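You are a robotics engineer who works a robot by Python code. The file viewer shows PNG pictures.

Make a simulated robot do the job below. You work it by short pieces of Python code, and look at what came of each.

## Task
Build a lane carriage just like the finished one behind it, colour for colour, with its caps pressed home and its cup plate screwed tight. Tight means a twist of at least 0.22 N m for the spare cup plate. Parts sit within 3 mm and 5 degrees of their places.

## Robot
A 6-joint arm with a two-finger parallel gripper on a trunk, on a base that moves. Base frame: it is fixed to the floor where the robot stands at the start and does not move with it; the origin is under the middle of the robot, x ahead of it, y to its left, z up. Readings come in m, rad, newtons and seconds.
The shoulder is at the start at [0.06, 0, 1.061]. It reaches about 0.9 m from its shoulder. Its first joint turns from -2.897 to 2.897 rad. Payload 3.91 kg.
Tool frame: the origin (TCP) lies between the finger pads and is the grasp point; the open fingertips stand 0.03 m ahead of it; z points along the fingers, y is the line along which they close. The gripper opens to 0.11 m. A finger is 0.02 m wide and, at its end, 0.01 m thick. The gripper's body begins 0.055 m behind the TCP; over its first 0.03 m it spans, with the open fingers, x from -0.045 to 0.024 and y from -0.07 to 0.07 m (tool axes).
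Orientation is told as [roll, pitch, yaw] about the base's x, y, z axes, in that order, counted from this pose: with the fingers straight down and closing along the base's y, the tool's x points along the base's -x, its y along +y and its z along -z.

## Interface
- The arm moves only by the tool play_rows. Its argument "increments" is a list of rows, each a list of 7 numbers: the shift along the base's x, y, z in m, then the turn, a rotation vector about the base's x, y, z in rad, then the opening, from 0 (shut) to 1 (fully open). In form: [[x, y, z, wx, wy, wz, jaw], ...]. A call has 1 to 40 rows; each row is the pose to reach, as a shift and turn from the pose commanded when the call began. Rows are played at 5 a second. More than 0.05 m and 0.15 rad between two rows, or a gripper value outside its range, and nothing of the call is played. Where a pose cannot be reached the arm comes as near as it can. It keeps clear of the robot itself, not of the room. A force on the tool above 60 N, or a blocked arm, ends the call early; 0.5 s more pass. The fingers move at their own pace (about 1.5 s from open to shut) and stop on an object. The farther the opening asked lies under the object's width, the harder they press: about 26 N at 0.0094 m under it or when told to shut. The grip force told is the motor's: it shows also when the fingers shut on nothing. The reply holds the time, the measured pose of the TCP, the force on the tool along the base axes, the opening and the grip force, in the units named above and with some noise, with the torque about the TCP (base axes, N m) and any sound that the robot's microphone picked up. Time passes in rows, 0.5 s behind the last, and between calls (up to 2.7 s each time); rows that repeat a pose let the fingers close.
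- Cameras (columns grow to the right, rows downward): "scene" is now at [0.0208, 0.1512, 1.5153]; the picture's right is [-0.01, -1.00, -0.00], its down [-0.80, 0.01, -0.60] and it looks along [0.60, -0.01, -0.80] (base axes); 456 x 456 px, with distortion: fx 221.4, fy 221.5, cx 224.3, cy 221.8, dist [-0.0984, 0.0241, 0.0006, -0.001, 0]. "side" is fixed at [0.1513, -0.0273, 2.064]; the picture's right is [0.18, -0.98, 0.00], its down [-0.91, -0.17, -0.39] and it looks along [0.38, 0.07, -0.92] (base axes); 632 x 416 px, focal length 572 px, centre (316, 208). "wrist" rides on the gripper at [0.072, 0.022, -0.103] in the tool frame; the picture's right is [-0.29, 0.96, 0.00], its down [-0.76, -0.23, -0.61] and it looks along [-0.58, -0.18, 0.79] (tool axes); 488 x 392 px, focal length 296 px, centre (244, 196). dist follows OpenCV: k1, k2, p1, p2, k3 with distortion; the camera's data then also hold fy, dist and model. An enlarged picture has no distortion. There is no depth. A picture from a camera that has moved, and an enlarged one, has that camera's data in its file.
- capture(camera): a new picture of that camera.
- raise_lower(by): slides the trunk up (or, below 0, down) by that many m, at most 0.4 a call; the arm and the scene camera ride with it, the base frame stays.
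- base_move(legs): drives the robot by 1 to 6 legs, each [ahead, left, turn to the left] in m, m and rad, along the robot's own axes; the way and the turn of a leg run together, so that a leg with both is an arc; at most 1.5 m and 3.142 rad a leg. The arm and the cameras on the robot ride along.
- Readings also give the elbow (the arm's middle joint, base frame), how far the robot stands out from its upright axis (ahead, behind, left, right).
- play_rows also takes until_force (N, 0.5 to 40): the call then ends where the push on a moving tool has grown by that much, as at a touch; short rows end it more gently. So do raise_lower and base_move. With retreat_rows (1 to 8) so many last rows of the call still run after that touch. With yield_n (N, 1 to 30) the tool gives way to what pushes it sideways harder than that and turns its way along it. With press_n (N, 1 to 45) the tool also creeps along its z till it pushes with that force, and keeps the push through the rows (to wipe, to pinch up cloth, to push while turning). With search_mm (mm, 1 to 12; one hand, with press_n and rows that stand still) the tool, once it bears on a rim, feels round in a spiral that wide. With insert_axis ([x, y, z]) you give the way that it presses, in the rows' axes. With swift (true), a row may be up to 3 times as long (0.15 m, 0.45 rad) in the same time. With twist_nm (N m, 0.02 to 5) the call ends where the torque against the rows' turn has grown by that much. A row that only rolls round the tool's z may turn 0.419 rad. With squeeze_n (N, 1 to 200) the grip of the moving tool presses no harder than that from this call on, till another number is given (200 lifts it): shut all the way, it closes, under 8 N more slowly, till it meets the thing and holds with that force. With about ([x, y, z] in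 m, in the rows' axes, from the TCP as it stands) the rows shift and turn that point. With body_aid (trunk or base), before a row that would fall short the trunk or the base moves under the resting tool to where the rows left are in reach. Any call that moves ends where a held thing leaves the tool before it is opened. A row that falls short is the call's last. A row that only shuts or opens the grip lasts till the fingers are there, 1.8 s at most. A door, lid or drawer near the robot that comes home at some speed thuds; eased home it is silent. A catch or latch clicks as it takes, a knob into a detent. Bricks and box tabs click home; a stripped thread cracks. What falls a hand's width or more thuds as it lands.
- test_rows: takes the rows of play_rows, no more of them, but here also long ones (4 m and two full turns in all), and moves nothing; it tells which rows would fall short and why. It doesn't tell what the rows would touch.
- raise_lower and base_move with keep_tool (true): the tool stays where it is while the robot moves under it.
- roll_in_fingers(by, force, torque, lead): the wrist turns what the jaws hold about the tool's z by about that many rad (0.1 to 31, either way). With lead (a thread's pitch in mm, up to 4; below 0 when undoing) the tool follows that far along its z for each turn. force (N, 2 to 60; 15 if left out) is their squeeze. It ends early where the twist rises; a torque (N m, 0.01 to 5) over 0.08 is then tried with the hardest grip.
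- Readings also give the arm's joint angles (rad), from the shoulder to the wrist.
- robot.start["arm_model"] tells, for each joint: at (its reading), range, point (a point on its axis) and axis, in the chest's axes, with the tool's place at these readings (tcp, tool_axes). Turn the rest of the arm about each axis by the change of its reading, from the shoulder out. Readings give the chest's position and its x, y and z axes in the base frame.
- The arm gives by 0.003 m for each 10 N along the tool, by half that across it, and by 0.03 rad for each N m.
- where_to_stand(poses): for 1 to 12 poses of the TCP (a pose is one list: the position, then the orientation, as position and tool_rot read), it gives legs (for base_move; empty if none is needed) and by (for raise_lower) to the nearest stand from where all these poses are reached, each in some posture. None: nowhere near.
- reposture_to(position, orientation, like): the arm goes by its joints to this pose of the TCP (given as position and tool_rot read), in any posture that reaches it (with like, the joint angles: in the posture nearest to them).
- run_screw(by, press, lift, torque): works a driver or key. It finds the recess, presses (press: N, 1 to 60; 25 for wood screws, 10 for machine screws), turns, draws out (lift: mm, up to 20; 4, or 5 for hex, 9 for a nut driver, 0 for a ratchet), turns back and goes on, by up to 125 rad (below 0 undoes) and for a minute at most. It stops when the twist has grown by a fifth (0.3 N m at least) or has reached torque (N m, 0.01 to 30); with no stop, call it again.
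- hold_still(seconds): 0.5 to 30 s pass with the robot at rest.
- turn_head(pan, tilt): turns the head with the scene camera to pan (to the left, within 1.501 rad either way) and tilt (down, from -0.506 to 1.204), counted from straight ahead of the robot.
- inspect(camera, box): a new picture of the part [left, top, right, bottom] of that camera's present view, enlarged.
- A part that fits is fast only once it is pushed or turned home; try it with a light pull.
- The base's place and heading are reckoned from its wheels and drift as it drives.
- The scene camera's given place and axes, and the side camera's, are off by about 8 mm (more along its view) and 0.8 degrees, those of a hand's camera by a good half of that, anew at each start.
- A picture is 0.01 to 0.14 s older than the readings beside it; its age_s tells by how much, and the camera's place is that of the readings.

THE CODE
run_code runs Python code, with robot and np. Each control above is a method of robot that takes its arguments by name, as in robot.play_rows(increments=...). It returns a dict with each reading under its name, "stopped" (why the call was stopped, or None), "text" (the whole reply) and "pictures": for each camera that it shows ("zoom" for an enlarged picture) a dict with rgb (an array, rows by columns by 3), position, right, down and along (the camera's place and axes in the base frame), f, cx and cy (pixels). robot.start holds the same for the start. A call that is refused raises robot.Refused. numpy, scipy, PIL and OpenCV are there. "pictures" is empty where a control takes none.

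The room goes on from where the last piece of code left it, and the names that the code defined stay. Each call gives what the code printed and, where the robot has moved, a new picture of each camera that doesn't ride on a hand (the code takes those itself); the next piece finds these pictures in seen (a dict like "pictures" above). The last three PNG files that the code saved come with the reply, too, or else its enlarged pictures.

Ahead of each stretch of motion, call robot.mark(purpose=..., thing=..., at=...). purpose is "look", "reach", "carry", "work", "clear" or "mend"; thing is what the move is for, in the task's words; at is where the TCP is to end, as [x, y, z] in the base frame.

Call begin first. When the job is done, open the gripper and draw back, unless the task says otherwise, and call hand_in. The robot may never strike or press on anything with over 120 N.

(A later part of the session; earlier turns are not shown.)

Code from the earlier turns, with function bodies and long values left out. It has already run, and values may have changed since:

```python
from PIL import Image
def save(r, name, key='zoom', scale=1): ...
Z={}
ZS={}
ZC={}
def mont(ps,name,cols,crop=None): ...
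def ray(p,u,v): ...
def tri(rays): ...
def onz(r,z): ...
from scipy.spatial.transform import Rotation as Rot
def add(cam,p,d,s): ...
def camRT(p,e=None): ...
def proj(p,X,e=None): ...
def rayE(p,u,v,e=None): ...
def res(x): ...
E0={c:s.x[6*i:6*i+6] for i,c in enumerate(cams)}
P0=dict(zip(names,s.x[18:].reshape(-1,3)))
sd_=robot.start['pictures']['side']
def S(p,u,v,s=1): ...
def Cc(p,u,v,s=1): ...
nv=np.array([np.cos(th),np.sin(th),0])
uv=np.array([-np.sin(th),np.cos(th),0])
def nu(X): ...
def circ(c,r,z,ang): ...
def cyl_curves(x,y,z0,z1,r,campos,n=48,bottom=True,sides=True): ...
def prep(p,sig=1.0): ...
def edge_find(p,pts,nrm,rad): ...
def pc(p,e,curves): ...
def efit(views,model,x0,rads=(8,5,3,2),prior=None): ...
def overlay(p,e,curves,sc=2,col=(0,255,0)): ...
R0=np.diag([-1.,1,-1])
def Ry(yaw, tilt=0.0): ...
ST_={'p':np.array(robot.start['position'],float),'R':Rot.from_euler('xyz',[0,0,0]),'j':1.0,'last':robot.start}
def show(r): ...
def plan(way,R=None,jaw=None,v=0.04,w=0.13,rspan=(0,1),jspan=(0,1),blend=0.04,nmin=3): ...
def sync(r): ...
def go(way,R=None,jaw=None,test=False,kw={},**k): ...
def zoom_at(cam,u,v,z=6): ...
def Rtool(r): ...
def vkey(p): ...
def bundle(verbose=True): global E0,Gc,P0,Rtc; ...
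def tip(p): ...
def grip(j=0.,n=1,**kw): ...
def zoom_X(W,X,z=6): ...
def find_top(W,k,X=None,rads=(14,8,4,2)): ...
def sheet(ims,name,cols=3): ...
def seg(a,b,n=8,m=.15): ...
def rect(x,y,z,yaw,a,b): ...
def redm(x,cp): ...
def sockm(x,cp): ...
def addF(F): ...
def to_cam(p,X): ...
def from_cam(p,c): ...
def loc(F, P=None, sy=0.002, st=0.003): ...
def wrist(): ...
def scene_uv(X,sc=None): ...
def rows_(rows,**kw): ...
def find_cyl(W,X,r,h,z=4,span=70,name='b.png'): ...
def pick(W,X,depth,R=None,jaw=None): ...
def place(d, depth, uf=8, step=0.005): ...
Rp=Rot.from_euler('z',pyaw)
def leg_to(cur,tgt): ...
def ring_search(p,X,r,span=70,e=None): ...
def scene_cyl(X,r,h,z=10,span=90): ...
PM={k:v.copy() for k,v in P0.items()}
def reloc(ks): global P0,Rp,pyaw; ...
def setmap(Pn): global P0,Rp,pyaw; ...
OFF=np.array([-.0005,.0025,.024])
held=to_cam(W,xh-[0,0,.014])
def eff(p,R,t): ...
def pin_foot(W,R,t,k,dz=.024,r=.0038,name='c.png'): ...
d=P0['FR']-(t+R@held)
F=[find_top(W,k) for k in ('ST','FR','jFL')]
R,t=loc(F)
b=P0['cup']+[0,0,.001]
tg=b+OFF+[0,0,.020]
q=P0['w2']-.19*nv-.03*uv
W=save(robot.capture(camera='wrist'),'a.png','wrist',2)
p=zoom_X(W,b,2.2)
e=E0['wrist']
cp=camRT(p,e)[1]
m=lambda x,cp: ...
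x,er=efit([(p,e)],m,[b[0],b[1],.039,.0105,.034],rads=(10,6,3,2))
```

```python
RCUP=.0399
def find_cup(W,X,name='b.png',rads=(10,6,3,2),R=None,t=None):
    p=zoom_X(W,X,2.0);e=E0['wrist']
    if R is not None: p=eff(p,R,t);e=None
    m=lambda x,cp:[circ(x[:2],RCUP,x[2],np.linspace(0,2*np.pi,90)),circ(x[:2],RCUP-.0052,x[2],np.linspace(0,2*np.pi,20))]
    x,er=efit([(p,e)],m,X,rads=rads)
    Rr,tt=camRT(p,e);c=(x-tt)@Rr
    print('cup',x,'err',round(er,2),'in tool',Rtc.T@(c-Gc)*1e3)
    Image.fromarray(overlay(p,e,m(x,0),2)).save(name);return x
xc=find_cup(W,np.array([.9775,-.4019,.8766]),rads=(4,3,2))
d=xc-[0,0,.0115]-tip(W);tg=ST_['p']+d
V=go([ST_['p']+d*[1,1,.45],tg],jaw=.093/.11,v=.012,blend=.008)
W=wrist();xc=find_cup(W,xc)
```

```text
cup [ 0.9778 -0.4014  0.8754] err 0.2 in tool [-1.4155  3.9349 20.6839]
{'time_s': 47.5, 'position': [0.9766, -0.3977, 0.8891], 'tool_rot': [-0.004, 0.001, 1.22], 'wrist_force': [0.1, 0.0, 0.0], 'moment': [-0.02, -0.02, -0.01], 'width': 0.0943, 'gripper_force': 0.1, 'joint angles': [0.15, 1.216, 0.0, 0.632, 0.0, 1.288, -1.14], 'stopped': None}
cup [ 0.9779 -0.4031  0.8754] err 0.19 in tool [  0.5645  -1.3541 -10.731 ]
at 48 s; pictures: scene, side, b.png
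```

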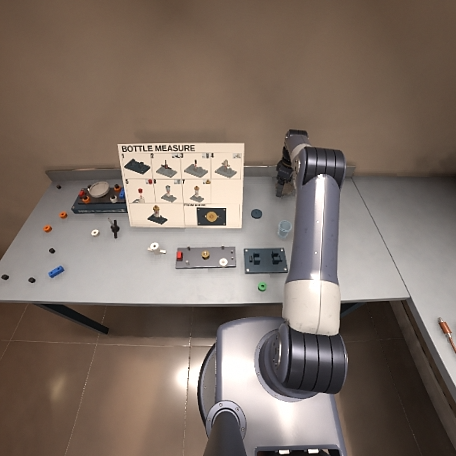

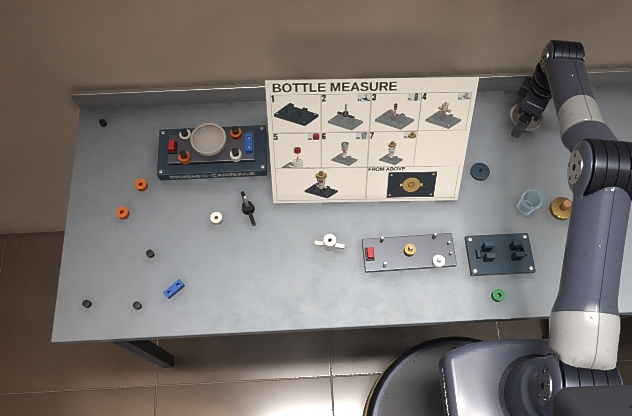

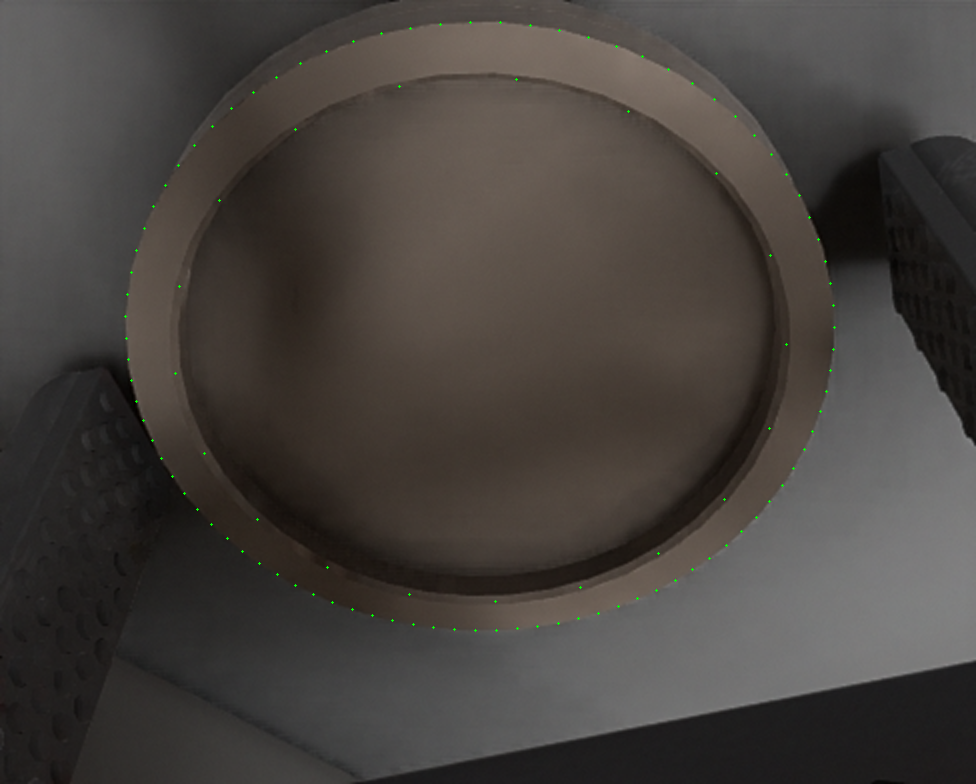

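```python
Rt=ST_['R'].as_matrix()@R0;c=Rt@np.array([.0004,-.0008,.001])
V=rows_([list(c)+[0,0,0,.086/.11],list(c)+[0,0,0,.086/.11],list(c)+[0,0,0,0]])
W=wrist();xc=find_cup(W,xc)
def cup_pose(W,X,name='c.png',R=None,t=None):
    p=zoom_X(W,X,2.0);e=E0['wrist']
    if R is not None: p=eff(p,R,t);e=None
    def m(x,cp):
        Q=Rot.from_rotvec([x[3],x[4],0]);return [x[:3]+Q.apply(circ((0,0),RCUP,0,np.linspace(0,2*np.pi,180)))]
    x,er=efit([(p,e)],m,np.r_[X,0,0],rads=(5,3,2))
    Rr,tt=camRT(p,e);c=(x[:3]-tt)@Rr
    print('cup',x[:3],'tilt deg',np.degrees(x[3:]),'err',round(er,2),'in tool',Rtc.T@(c-Gc)*1e3);return x
cup_pose(W,xc);
```

```text
{'time_s': 48.8, 'position': [0.9766, -0.3981, 0.888], 'tool_rot': [-0.002, 0.003, 1.22], 'wrist_force': [-0.2, 0.3, 1.4], 'moment': [0.03, -0.02, 0.01], 'width': 0.0777, 'gripper_force': 26.3, 'joint angles': [0.15, 1.22, 0.0, 0.627, -0.002, 1.293, -1.14], 'stopped': None}
['chest axes: [[0.9735, 0.2288, -0.0012], [-0.2288, 0.9735, -0.0002], [0.0011, 0.0005, 1.0]]', 'head pan, tilt: [-0.014, 0.923]']
cup [ 0.9781 -0.4024  0.876 ] err 0.23 in tool [  0.4729  -0.5042 -11.5869]
cup [ 0.9782 -0.4024  0.8759] tilt deg [ 0.0068 -0.0827] err 0.2 in tool [  0.4705  -0.5185 -11.5615]
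at 49 s; pictures: scene, side, b.png
```

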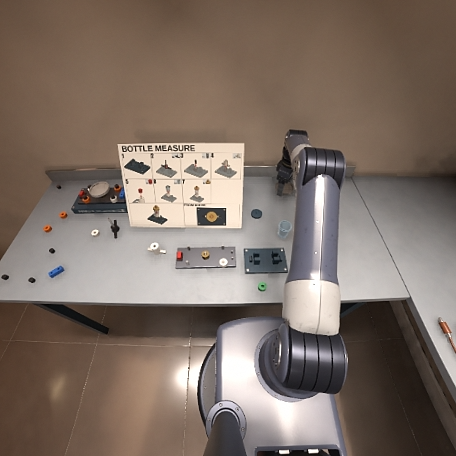

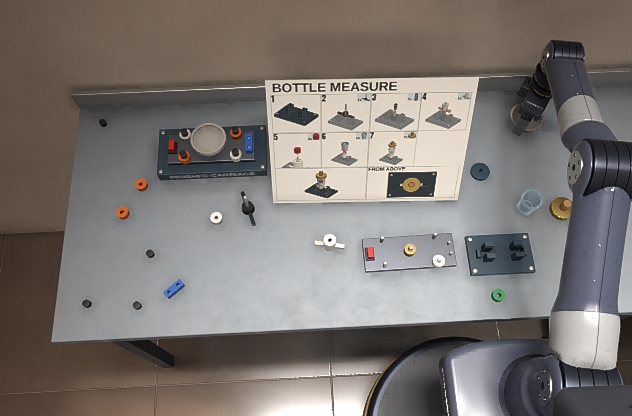

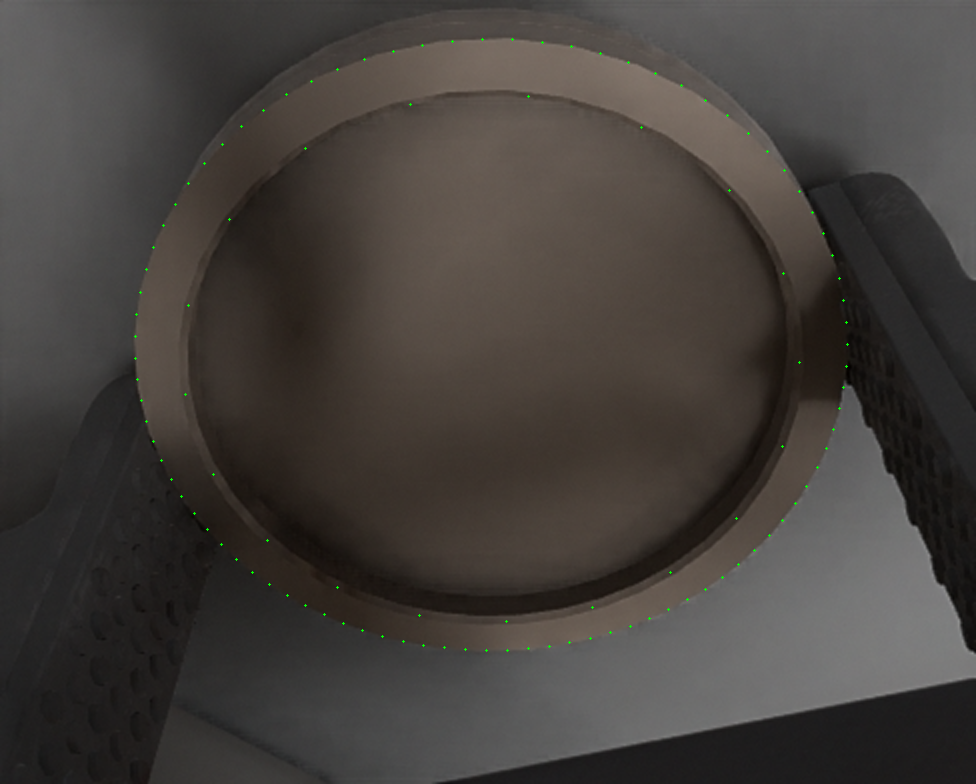

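```python
for k,r0,h in (('cup',.0395,.0105),('w2',.013,.014),('o1',.013,.014),('brass',.012,.018)):
    Vv=[(ZS[k],E0['side']),(ZC[k],E0['scene'])]
    x,er=efit(Vv,lambda x,cp:cyl_curves(*x,cp,n=120),[PM[k][0],PM[k][1],PM[k][2]-h,PM[k][2],r0]);print(k,x*1e3,er)
    x,er=efit(Vv,lambda x,cp:[circ(x[:2],x[3],x[2],np.linspace(0,6.283,180))],[x[0],x[1],x[3],x[4]],rads=(2,2));print(k,x*1e3,er)
# model: heights above its plate
pm=zoom_at('side',208,140,7)
x,er=efit([(pm,E0['side']),(Z['m2'],E0['scene'])],lambda x,cp:cyl_curves(*x,cp,n=120),[*PM['mcup'][:2],PM['mcup'][2]-.0095,PM['mcup'][2]+.001,.0395]);print('mcup',x*1e3,er)
for k in ('kBL','kBR','kFL','kFR'):
    X=PM[k];pm=zoom_at('side',*proj(sd_,X,E0['side']),8);Vv=[(pm,E0['side']),(Z['m2'],E0['scene'])]
    x,er=efit(Vv,lambda x,cp:cyl_curves(*x,cp),[*X[:2],X[2]-.013,X[2],.008],rads=(4,3,2));print(k,x*1e3,er)
    x,er=efit(Vv,lambda x,cp:cyl_curves(*x,cp),[*X[:2],X[2]-.028,X[2]-.014,.013],rads=(4,3,2));print(' roller',x*1e3,er)
print(PM['mb1'],PM['pFL'],PM['FL'])
```

```text
cup [ 970.0818 -393.8064  866.524   876.8912   39.5833] 0.23765554137829883
cup [ 970.0524 -393.7962  876.9179   39.5997] 0.0220152405539413
w2 [ 892.0101 -323.919   853.7094  867.7831   13.0839] 0.23850300010945533
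w2 [ 891.9681 -323.9127  867.8152   13.0919] 0.24456007552062778
o1 [630.1578 465.9618 853.7659 867.6066  12.9744] 0.00727140403781395
o1 [630.1455 465.9642 867.6201  12.9855] 0.015953872887878664
brass [418.9947  77.9005 853.9318 871.7442  12.0334] 0.23018680849247164
brass [418.9702  77.8956 871.7865  12.0374] 0.23704074807636621
mcup [738.9689 323.0856 926.8051 937.0302  39.453 ] 0.22898046828921687
kBL [753.1792 386.0678 910.4942 923.252    7.9313] 0.21980408180287936
 roller [753.1871 386.0189 896.1544 910.0757  13.046 ] 0.04338842602281641
kBR [780.5192 273.4396 910.3943 923.2077   7.9276] 0.22380262718507937
 roller [780.5453 273.4015 896.1507 909.935   13.0023] 0.2265703571936823
kFL [697.6681 372.6668 910.5501 923.3904   7.9404] 0.22328890261657047
 roller [697.6278 372.637  896.1476 910.2385  13.009 ] 0.20597702634383386
kFR [724.9336 260.0685 910.5732 923.3625   7.9473] 0.20220671795026435
 roller [724.9434 260.0302 896.1104 910.138   13.0229] 0.2249236843810517
[0.7707 0.2401 0.9123] [ 0.5212 -0.0721  0.8658] [ 0.5395 -0.1097  0.8898]
at 49 s; pictures: 201_zoom.png, 202_zoom.png, 203_zoom.png
```

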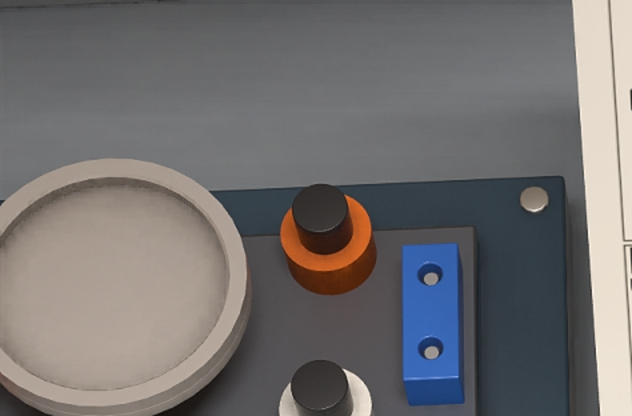

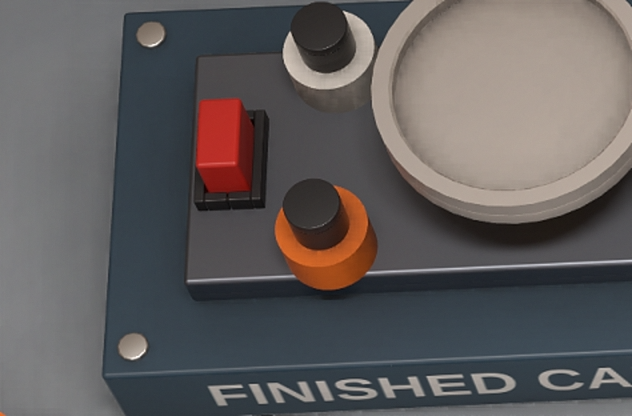

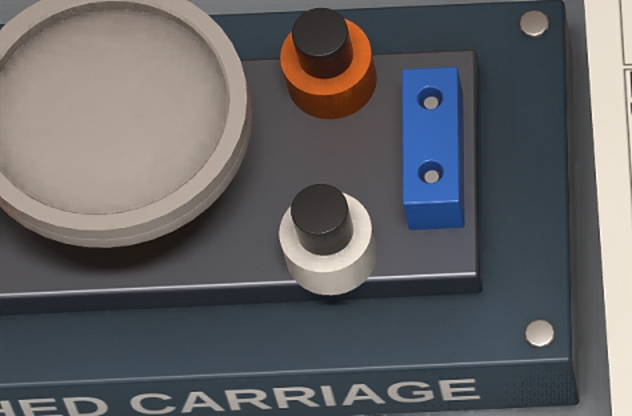

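```python
RCUP=.0395
x=cup_pose(W,xc);xc=x[:3]
heldtop=to_cam(W,xc);held=to_cam(W,xc-[0,0,.023])
yawS=3.62
ecc=Ry(yawS).as_matrix()@R0@np.array([.0012,0,0])
tg=P0['ST']+[0,0,.007+(tip(W)-xc)[2]+.023]+OFF-ecc+[-.0003,-.001,0]
robot.mark(purpose='carry',thing='cup plate',at=(tg-[0,0,.009]).tolist())
p=ST_['p'];q=P0['w2']-.20*nv-.04*uv
way=[[p[0],p[1],0.99],[q[0],q[1],0.99],[tg[0],tg[1],0.98],tg]
go(way,Ry(yawS),blend=.05,rspan=(.1,.95),w=.145,test=True)
V=go(way,Ry(yawS),blend=.05,rspan=(.1,.95),w=.145)
W=save(robot.capture(camera='wrist'),'a.png','wrist',2)
x=cup_pose(W,from_cam(W,heldtop));print(ST_['p'])
```

```text
cup [ 0.9777 -0.403   0.8771] tilt deg [ 0.0257 -0.0855] err 0.22 in tool [  1.1694  -0.3124 -12.6896]
22 every row is in reach
{'time_s': 54.2, 'position': [0.5884, -0.1689, 0.9345], 'tool_rot': [-0.001, -0.002, -2.665], 'wrist_force': [0.6, -0.2, -1.0], 'moment': [0.0, -0.01, -0.01], 'width': 0.0777, 'gripper_force': 25.9, 'joint angles': [-0.595, 0.524, 0.0, 1.799, 0.003, 0.82, -2.794], 'stopped': None}
a.png (976, 784) {'position': array([ 0.6646, -0.1571,  1.0375]), 'right': array([ 0.1809, -0.9835, -0.0001]), 'down': array([-0.7798, -0.1435,  0.6094]), 'along': array([-0.5993, -0.1101, -0.7928]), 'f': 296.3, 'cx': 244.0, 'cy': 196.0, 'age_s': 0.072}
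cup [ 0.5916 -0.169   0.9233] tilt deg [-0.2961  0.326 ] err 0.21 in tool [  1.1346  -0.3703 -12.5299]
[ 0.5872 -0.1676  0.9352]
at 54 s; pictures: scene, side, a.png
```

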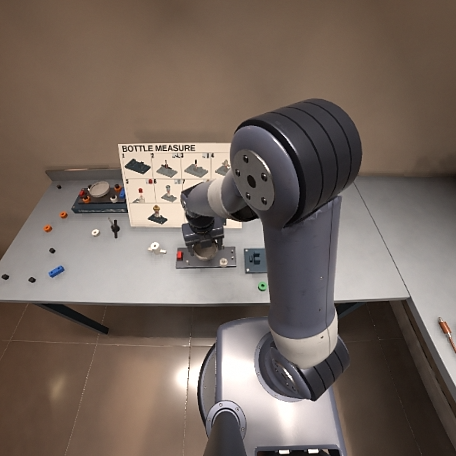

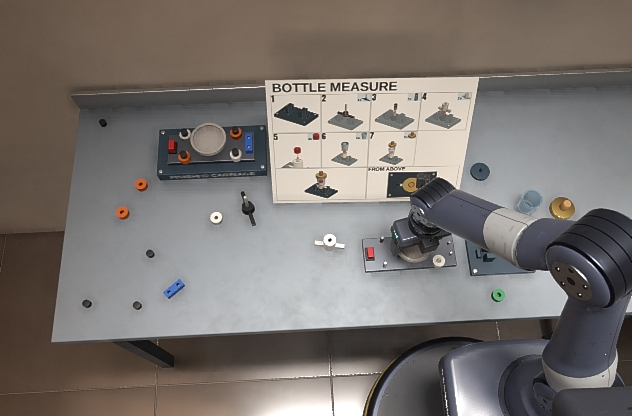

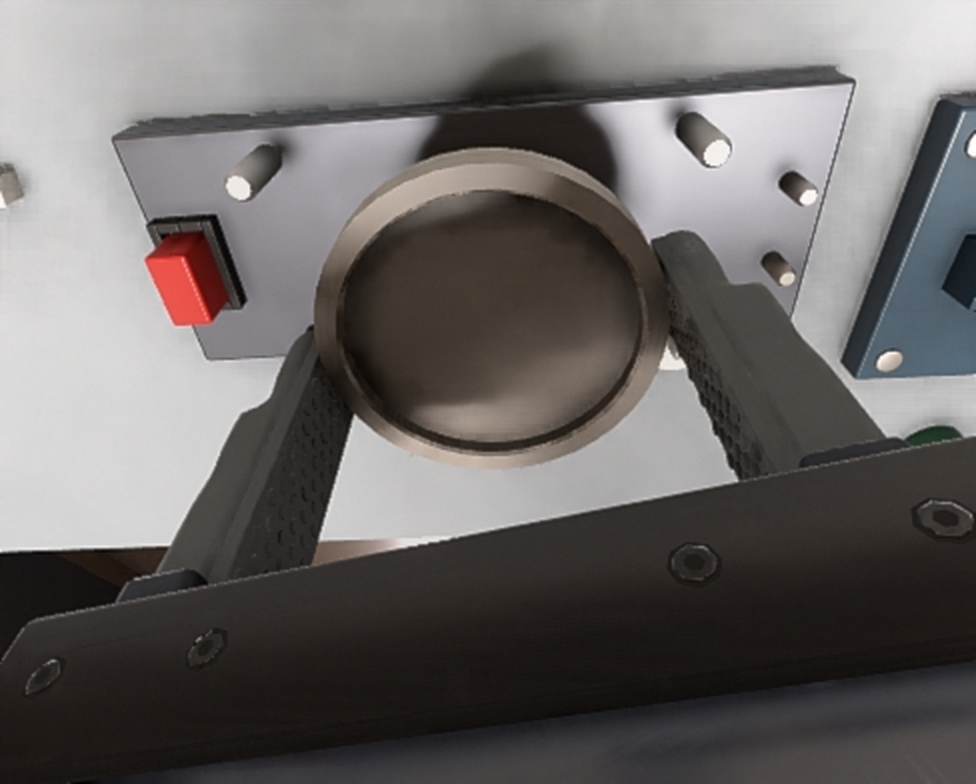

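```python
def cup_state(W,ks,guess=None):
    F=[find_top(W,k) for k in ks];R,t=loc(F)
    g=t+R@heldtop if guess is None else guess
    p=eff(zoom_at('wrist',246,154,2.0),R,t)
    def m(x,cp):
        Q=Rot.from_rotvec([x[3],x[4],0]);return [x[:3]+Q.apply(circ((0,0),RCUP,0,np.linspace(0,2*np.pi,180)))]
    x,er=efit([(p,None)],m,np.r_[g,0,0],rads=(6,4,3,2))
    hub=x[:3]+Rot.from_rotvec([x[3],x[4],0]).apply([0,0,-.023])
    print('top above plate',round((x[2]-P0['pFL'][2])*1e3,2),'stud-hub',(P0['ST']-hub)*1e3,'tilt',np.degrees(x[3:]),'in tool',Rtc.T@((x[:3]-t)@R-Gc)*1e3,'err',round(er,2))
    Image.fromarray(overlay(p,None,m(x,0),2)).save('b.png');sheet([f['im'] for f in F],'c.png',len(F))
    return x,hub,R,t
x,hub,R,t=cup_state(W,('BL','BR','SB','SF'))
```

```text
BL d [1.3971 1.54  ] r 2.82 err 0.02
BR d [1.359  1.5961] r 2.84 err 0.01
SB d [1.3648 1.5206] r 2.03 err 0.02
SF d [1.2953 1.4391] r 2.03 err 0.01
loc [-1.3851 -1.6365 -0.0009  0.5404 -0.108   0.0454] res [-0.1  0.1  0.5  0.1 -0.1  0.1 -0.4 -0.4]
top above plate 57.51 stud-hub [-1.1265  2.177  -6.4313] tilt [-0.2464  0.2667] in tool [  1.1438  -0.3693 -12.5628] err 0.19
at 54 s; pictures: b.png, c.png
```

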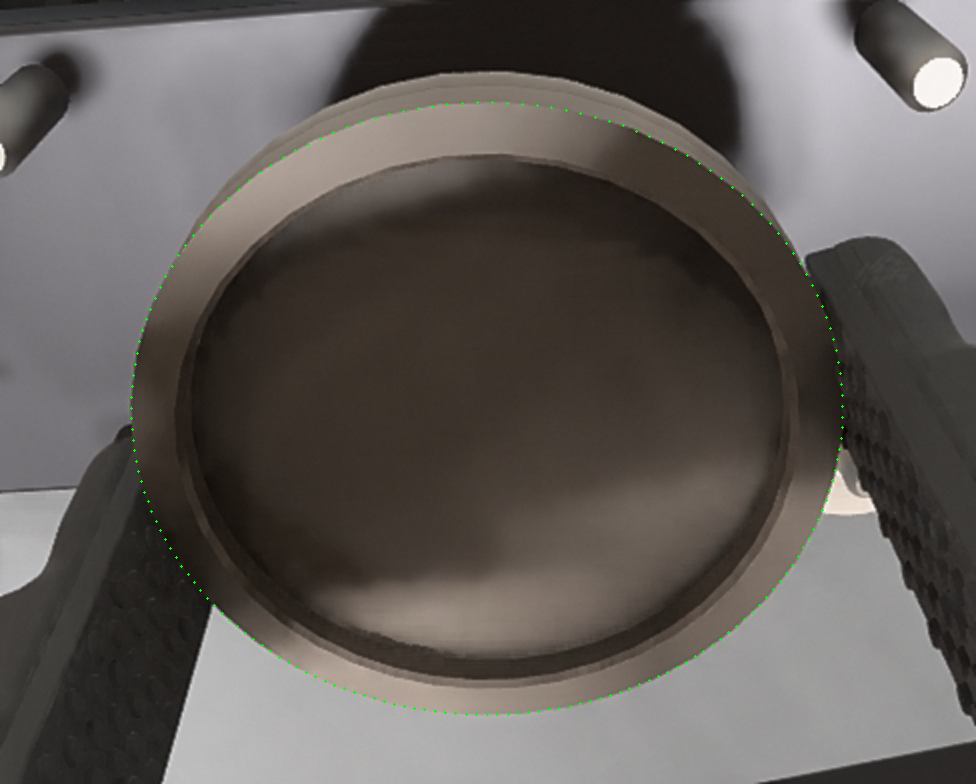

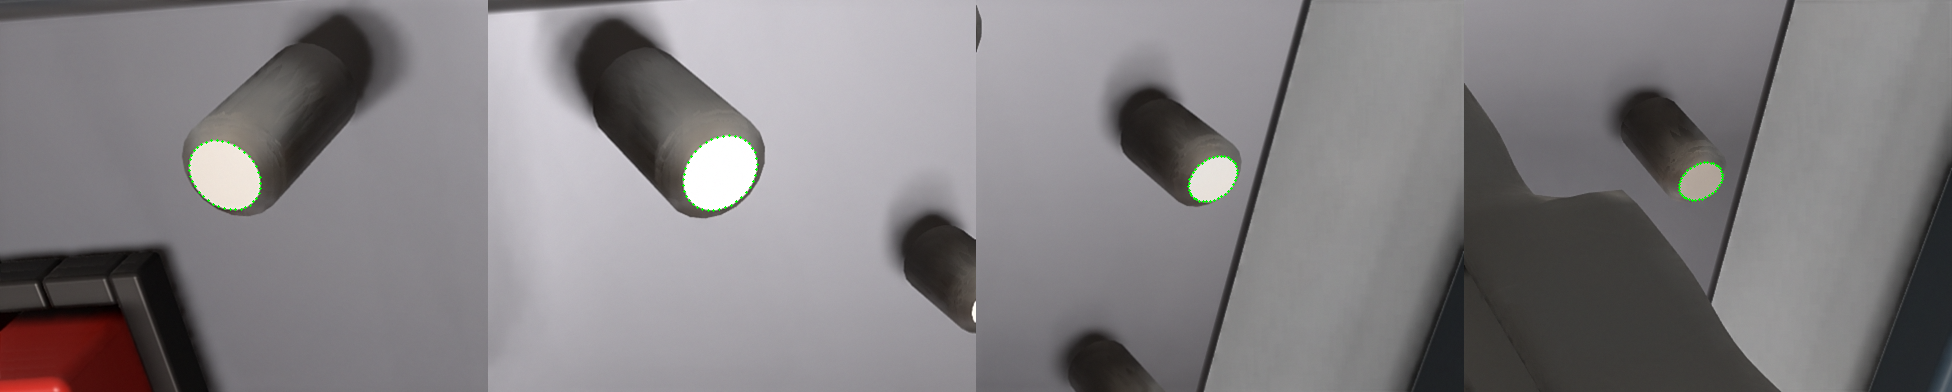

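```python
d=P0['ST']-hub
rows=[[d[0]*.7,d[1]*.7,-.0015],[d[0],d[1],-.0035]]+[[d[0],d[1],-z] for z in np.arange(.005,.018,.0015)]
V=rows_(rows,until_force=5)
W=wrist();x,hub,R,t=cup_state(W,('BL','BR','SB','SF'))
```

```text
{'time_s': 56.7, 'position': [0.5877, -0.1667, 0.923], 'tool_rot': [-0.001, -0.004, -2.665], 'wrist_force': [-1.3, -0.3, -0.9], 'moment': [0.01, 0.03, 0.02], 'width': 0.0777, 'gripper_force': 25.8, 'joint angles': [-0.602, 0.553, 0.0, 1.799, 0.005, 0.791, -2.787], 'stopped': "stopped in row 10: the force on the tool changed by as much as was asked; the commanded pose now lies on the row's line, as far along as the tool got"}
['head pan, tilt: [-0.014, 0.923]', "stopped in row 10: the force on the tool changed by as much as was asked; the commanded pose now lies on the row's line, as far along as the tool got"]
BL d [-0.4366  2.6664] r 2.84 err 0.05
BR d [-0.2139  2.0455] r 2.85 err 0.03
SB d [-0.2095  1.8088] r 2.04 err 0.01
SF d [-0.4296  1.6565] r 2.04 err 0.02
loc [ 0.0292 -2.4882 -0.8214  0.5584 -0.242  -0.569 ] res [-0.1  0.1  0.6  0.1 -0.1  0.3 -0.5 -0.5]
top above plate 45.86 stud-hub [-0.1288  0.0157  5.2167] tilt [-0.1842  0.1619] in tool [  1.0897  -0.3696 -12.5061] err 0.22
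at 57 s; pictures: scene, side, b.png, c.png
```

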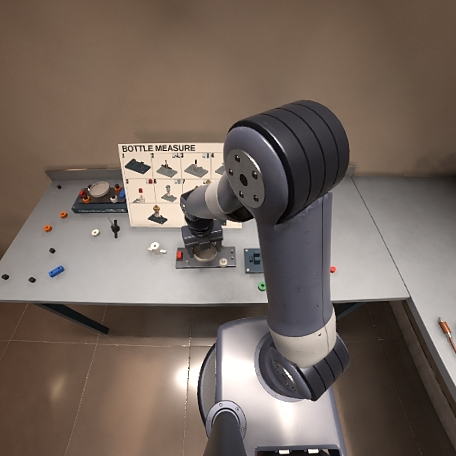

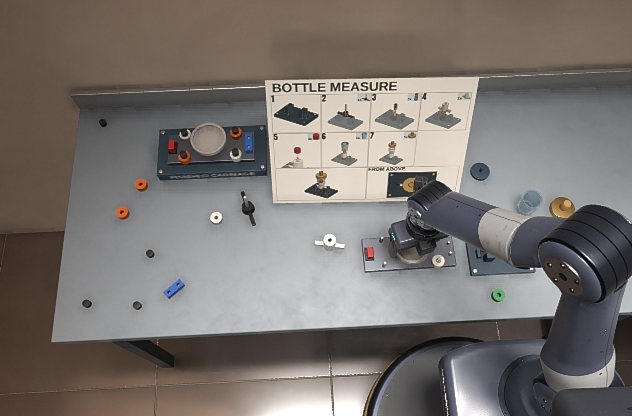

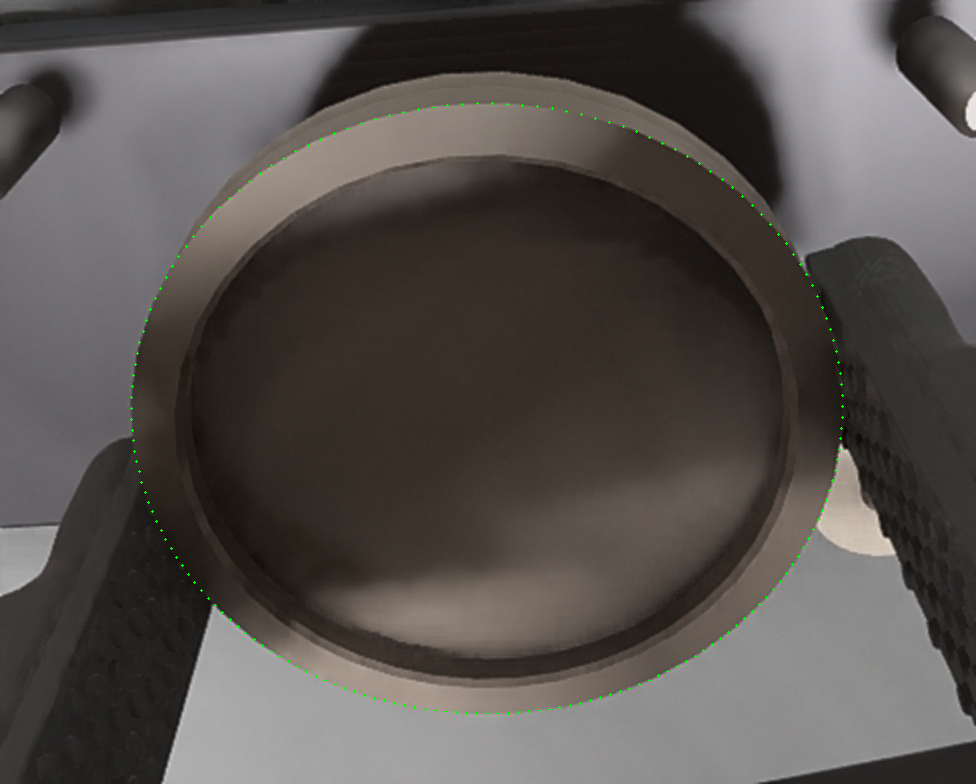

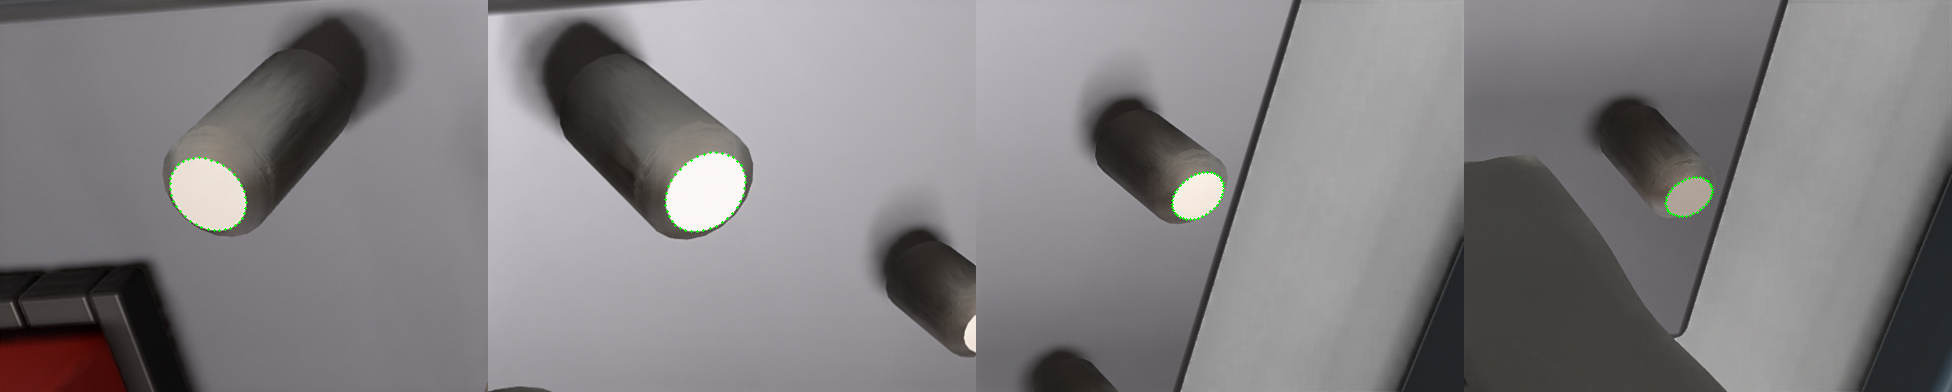

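```python
robot.mark(purpose='work',thing='cup plate',at=(ST_['p']-[0,0,.005]).tolist())
ab=Ry(yawS).as_matrix()@R0@np.array([.0011,-.0001,0])
ang=np.linspace(0,5.7,40)[1:]
V=rows_([[0,0,0,0,0,-a,0] for a in ang],press_n=5,twist_nm=.3,about=ab.tolist())
print(V['text'])
W=save(robot.capture(camera='wrist'),'a.png','wrist',2)
x,hub,R,t=cup_state(W,('BL','BR'))
```

```text
{'time_s': 65.0, 'position': [0.5884, -0.1674, 0.9209], 'tool_rot': [0.0, -0.005, -2.076], 'wrist_force': [-0.5, -2.5, 4.2], 'moment': [0.02, 0.03, 0.02], 'width': 0.0777, 'gripper_force': 25.7, 'joint angles': [-0.604, 0.557, 0.0, 1.799, 0.0, 0.787, 2.909], 'stopped': None}
['head pan, tilt: [-0.014, 0.923]']
time_s: 65.0
position: [0.5884, -0.1674, 0.9209]
tool_rot: [0.0, -0.005, -2.076]
wrist_force: [-0.5, -2.5, 4.2]
moment: [0.02, 0.03, 0.02]
width: 0.0777
gripper_force: 25.7
joint angles: [-0.604, 0.557, 0.0, 1.799, 0.0, 0.787, 2.909]
elbow: [0.445, -0.3268, 1.3861]
joints allow a turn about the tool's z of: [0.0, -5.934]
trunk travel left (down, up): [-0.501, 0.089]
robot x, y, heading: [0.2732, -0.4658, 0.23]
stands out: [0.466, 0.296, 0.296, 0.296]
chest position: [0.2727, -0.4645, 1.0612]
chest axes: [[0.9735, 0.2288, -0.0003], [-0.2288, 0.9735, -0.0007], [0.0002, 0.0007, 1.0]]
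head pan, tilt: [-0.014, 0.923]
a.png (976, 784) {'position': array([ 0.6429, -0.1159,  1.0242]), 'right': array([ 0.6974, -0.7167, -0.0001]), 'down': array([-0.5679, -0.5527,  0.6099]), 'along': array([-0.4373, -0.4252, -0.7925]), 'f': 296.3, 'cx': 244.0, 'cy': 196.0, 'age_s': 0.103}
BL d [-0.1126  1.8834] r 2.82 err 0.01
BR d [-6.1737 -1.4569] r 1.45 err 0.09
loc [ 0.9844 -0.9205 -1.3951  6.221   1.5154 42.0269] res [-3.8  6.   5.  -7.9]
top above plate 42.68 stud-hub [-2.811   0.2564  8.3968] tilt [0.1195 0.0585] in tool [  1.1037  -0.328  -12.6127] err 0.21
at 65 s; pictures: scene, side, a.png, b.png, c.png
```

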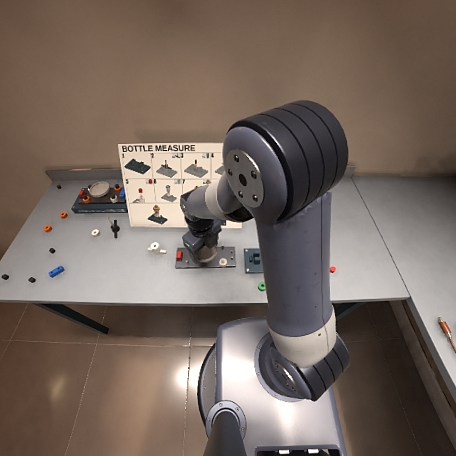

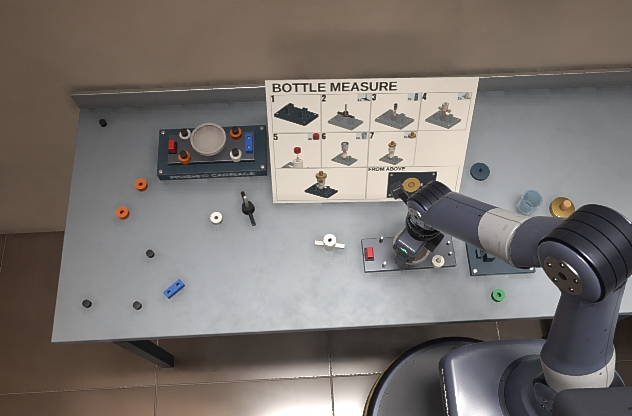

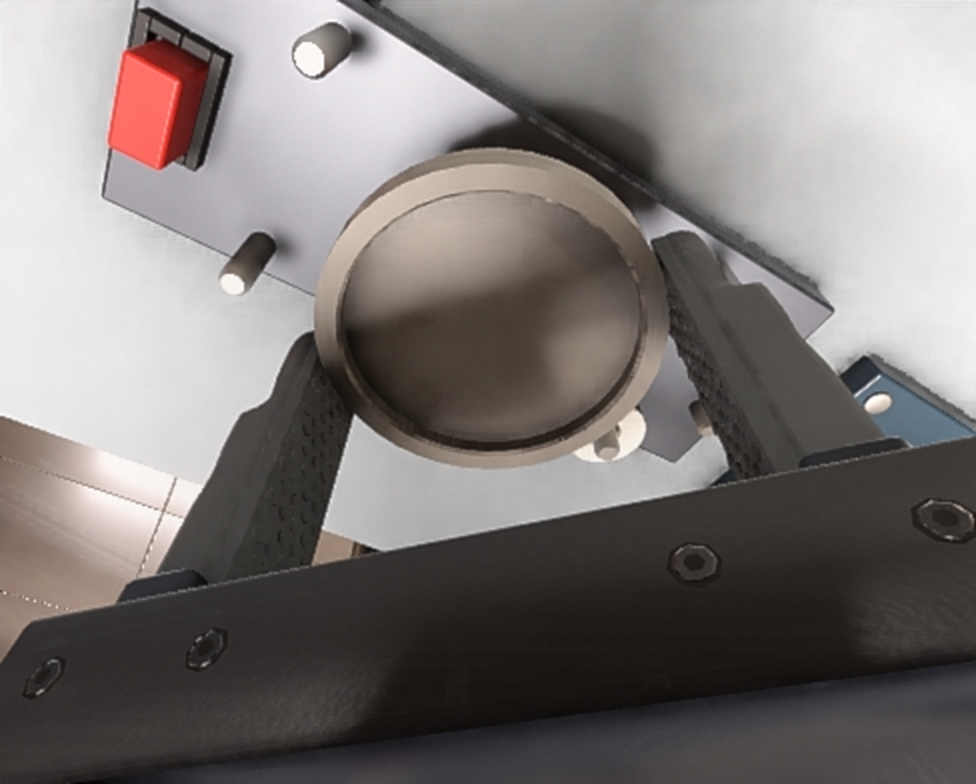

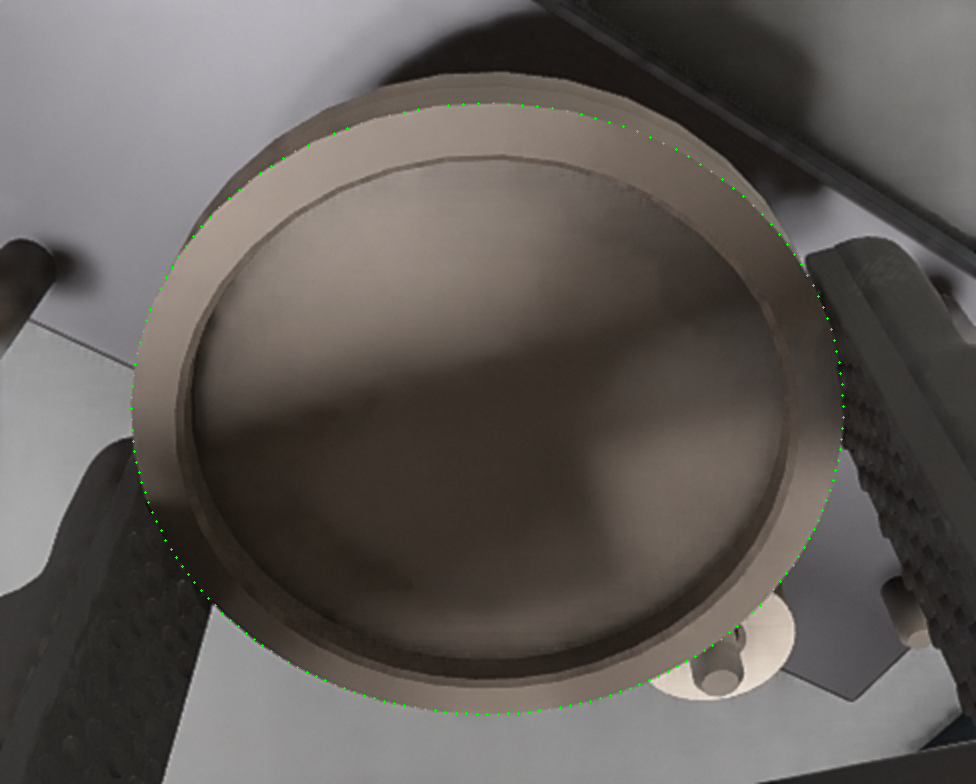

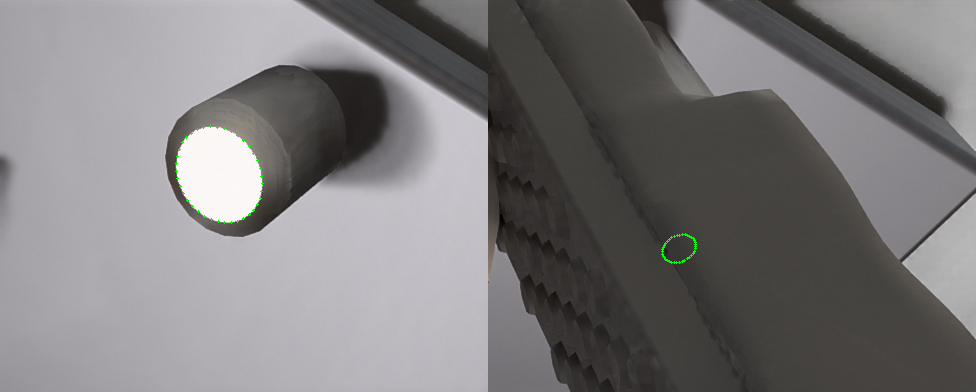

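```python
x,hub,R,t=cup_state(W,('BL','FL','FR'))
```

```text
BL d [-0.1122  1.884 ] r 2.82 err 0.12
FL d [0.162  2.1929] r 2.8 err 0.01
FR d [-0.3405  2.1831] r 2.8 err 0.05
loc [ 0.2706 -1.976   0.3778  0.7608  0.3735  2.1265] res [-0.2 -0.7  0.5  1.3 -0.3 -0.5]
top above plate 44.71 stud-hub [-0.1875  0.0141  6.3664] tilt [-0.1561 -0.0171] in tool [  1.1188  -0.3196 -12.6422] err 0.23
at 65 s; pictures: b.png, c.png
```

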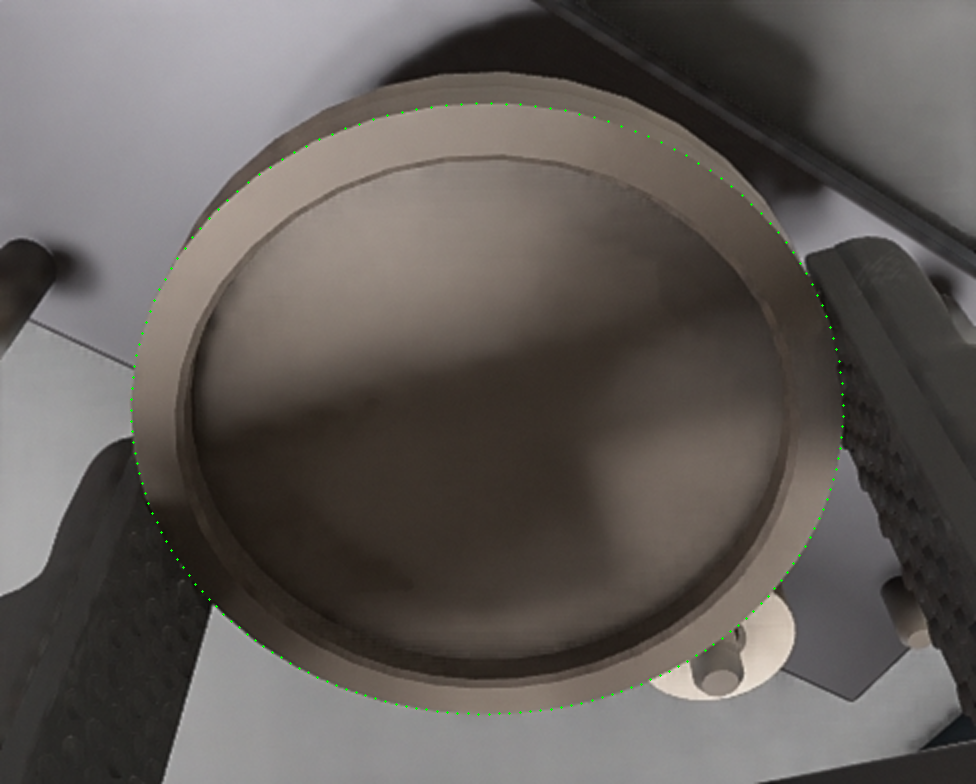

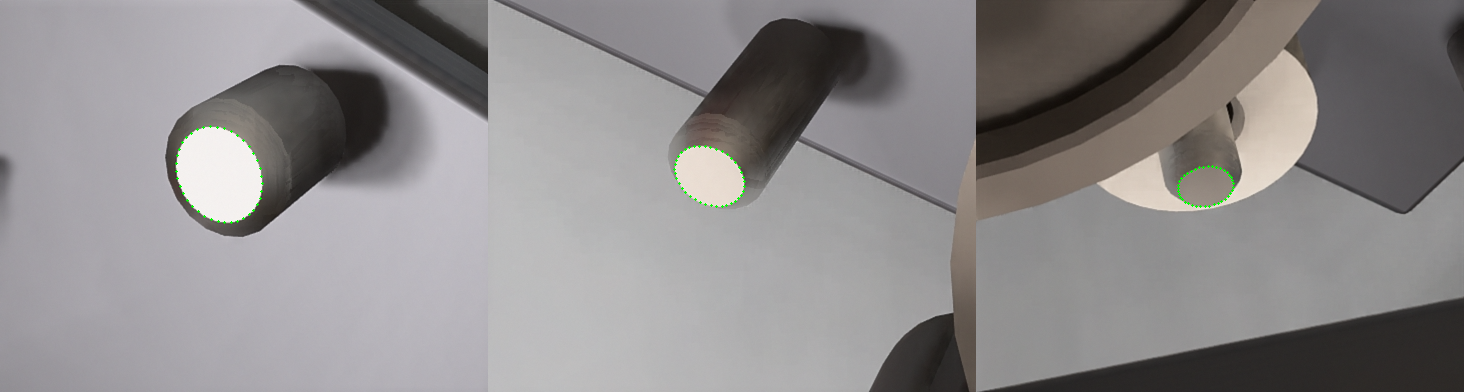

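```python
def windback(c,a=5.7):
    n=int(np.ceil(a/.41));j=.091/.11
    return rows_([list(c*[0,0,.5])+[0,0,0,j],list(c)+[0,0,0,j]]+[list(c)+[0,0,b,j] for b in np.linspace(0,a,n+1)[1:]])
c=ST_['R'].as_matrix()@R0@np.array([.0011,-.0001,-.002])+[0,-.0003,0]
V=windback(c)
W=wrist();x,hub,R,t=cup_state(W,('BL','BR','SB'),guess=x[:3])
```

```text
{'time_s': 68.7, 'position': [0.5882, -0.1669, 0.9223], 'tool_rot': [-0.006, -0.004, -2.659], 'wrist_force': [-0.4, 0.2, -0.2], 'moment': [0.0, 0.04, 0.03], 'width': 0.0918, 'gripper_force': 0.0, 'joint angles': [-0.599, 0.557, 0.0, 1.798, 0.009, 0.789, -2.803], 'stopped': None}
['head pan, tilt: [-0.014, 0.923]']
BL d [-0.2206  2.4354] r 2.82 err 0.03
BR d [0.1904 2.6435] r 2.83 err 0.02
SB d [0.3287 2.5167] r 2.03 err 0.02
loc [ 0.0344 -2.6307  0.0413 -0.1648  0.0059 -3.2472] res [-0.1 -0.5  0.7  0.2 -0.6  0.2]
top above plate 44.83 stud-hub [-0.1456 -0.004   6.2447] tilt [-0.1874  0.2018] in tool [ -0.5398  -1.2819 -12.5527] err 0.23
at 69 s; pictures: scene, side, b.png, c.png
```

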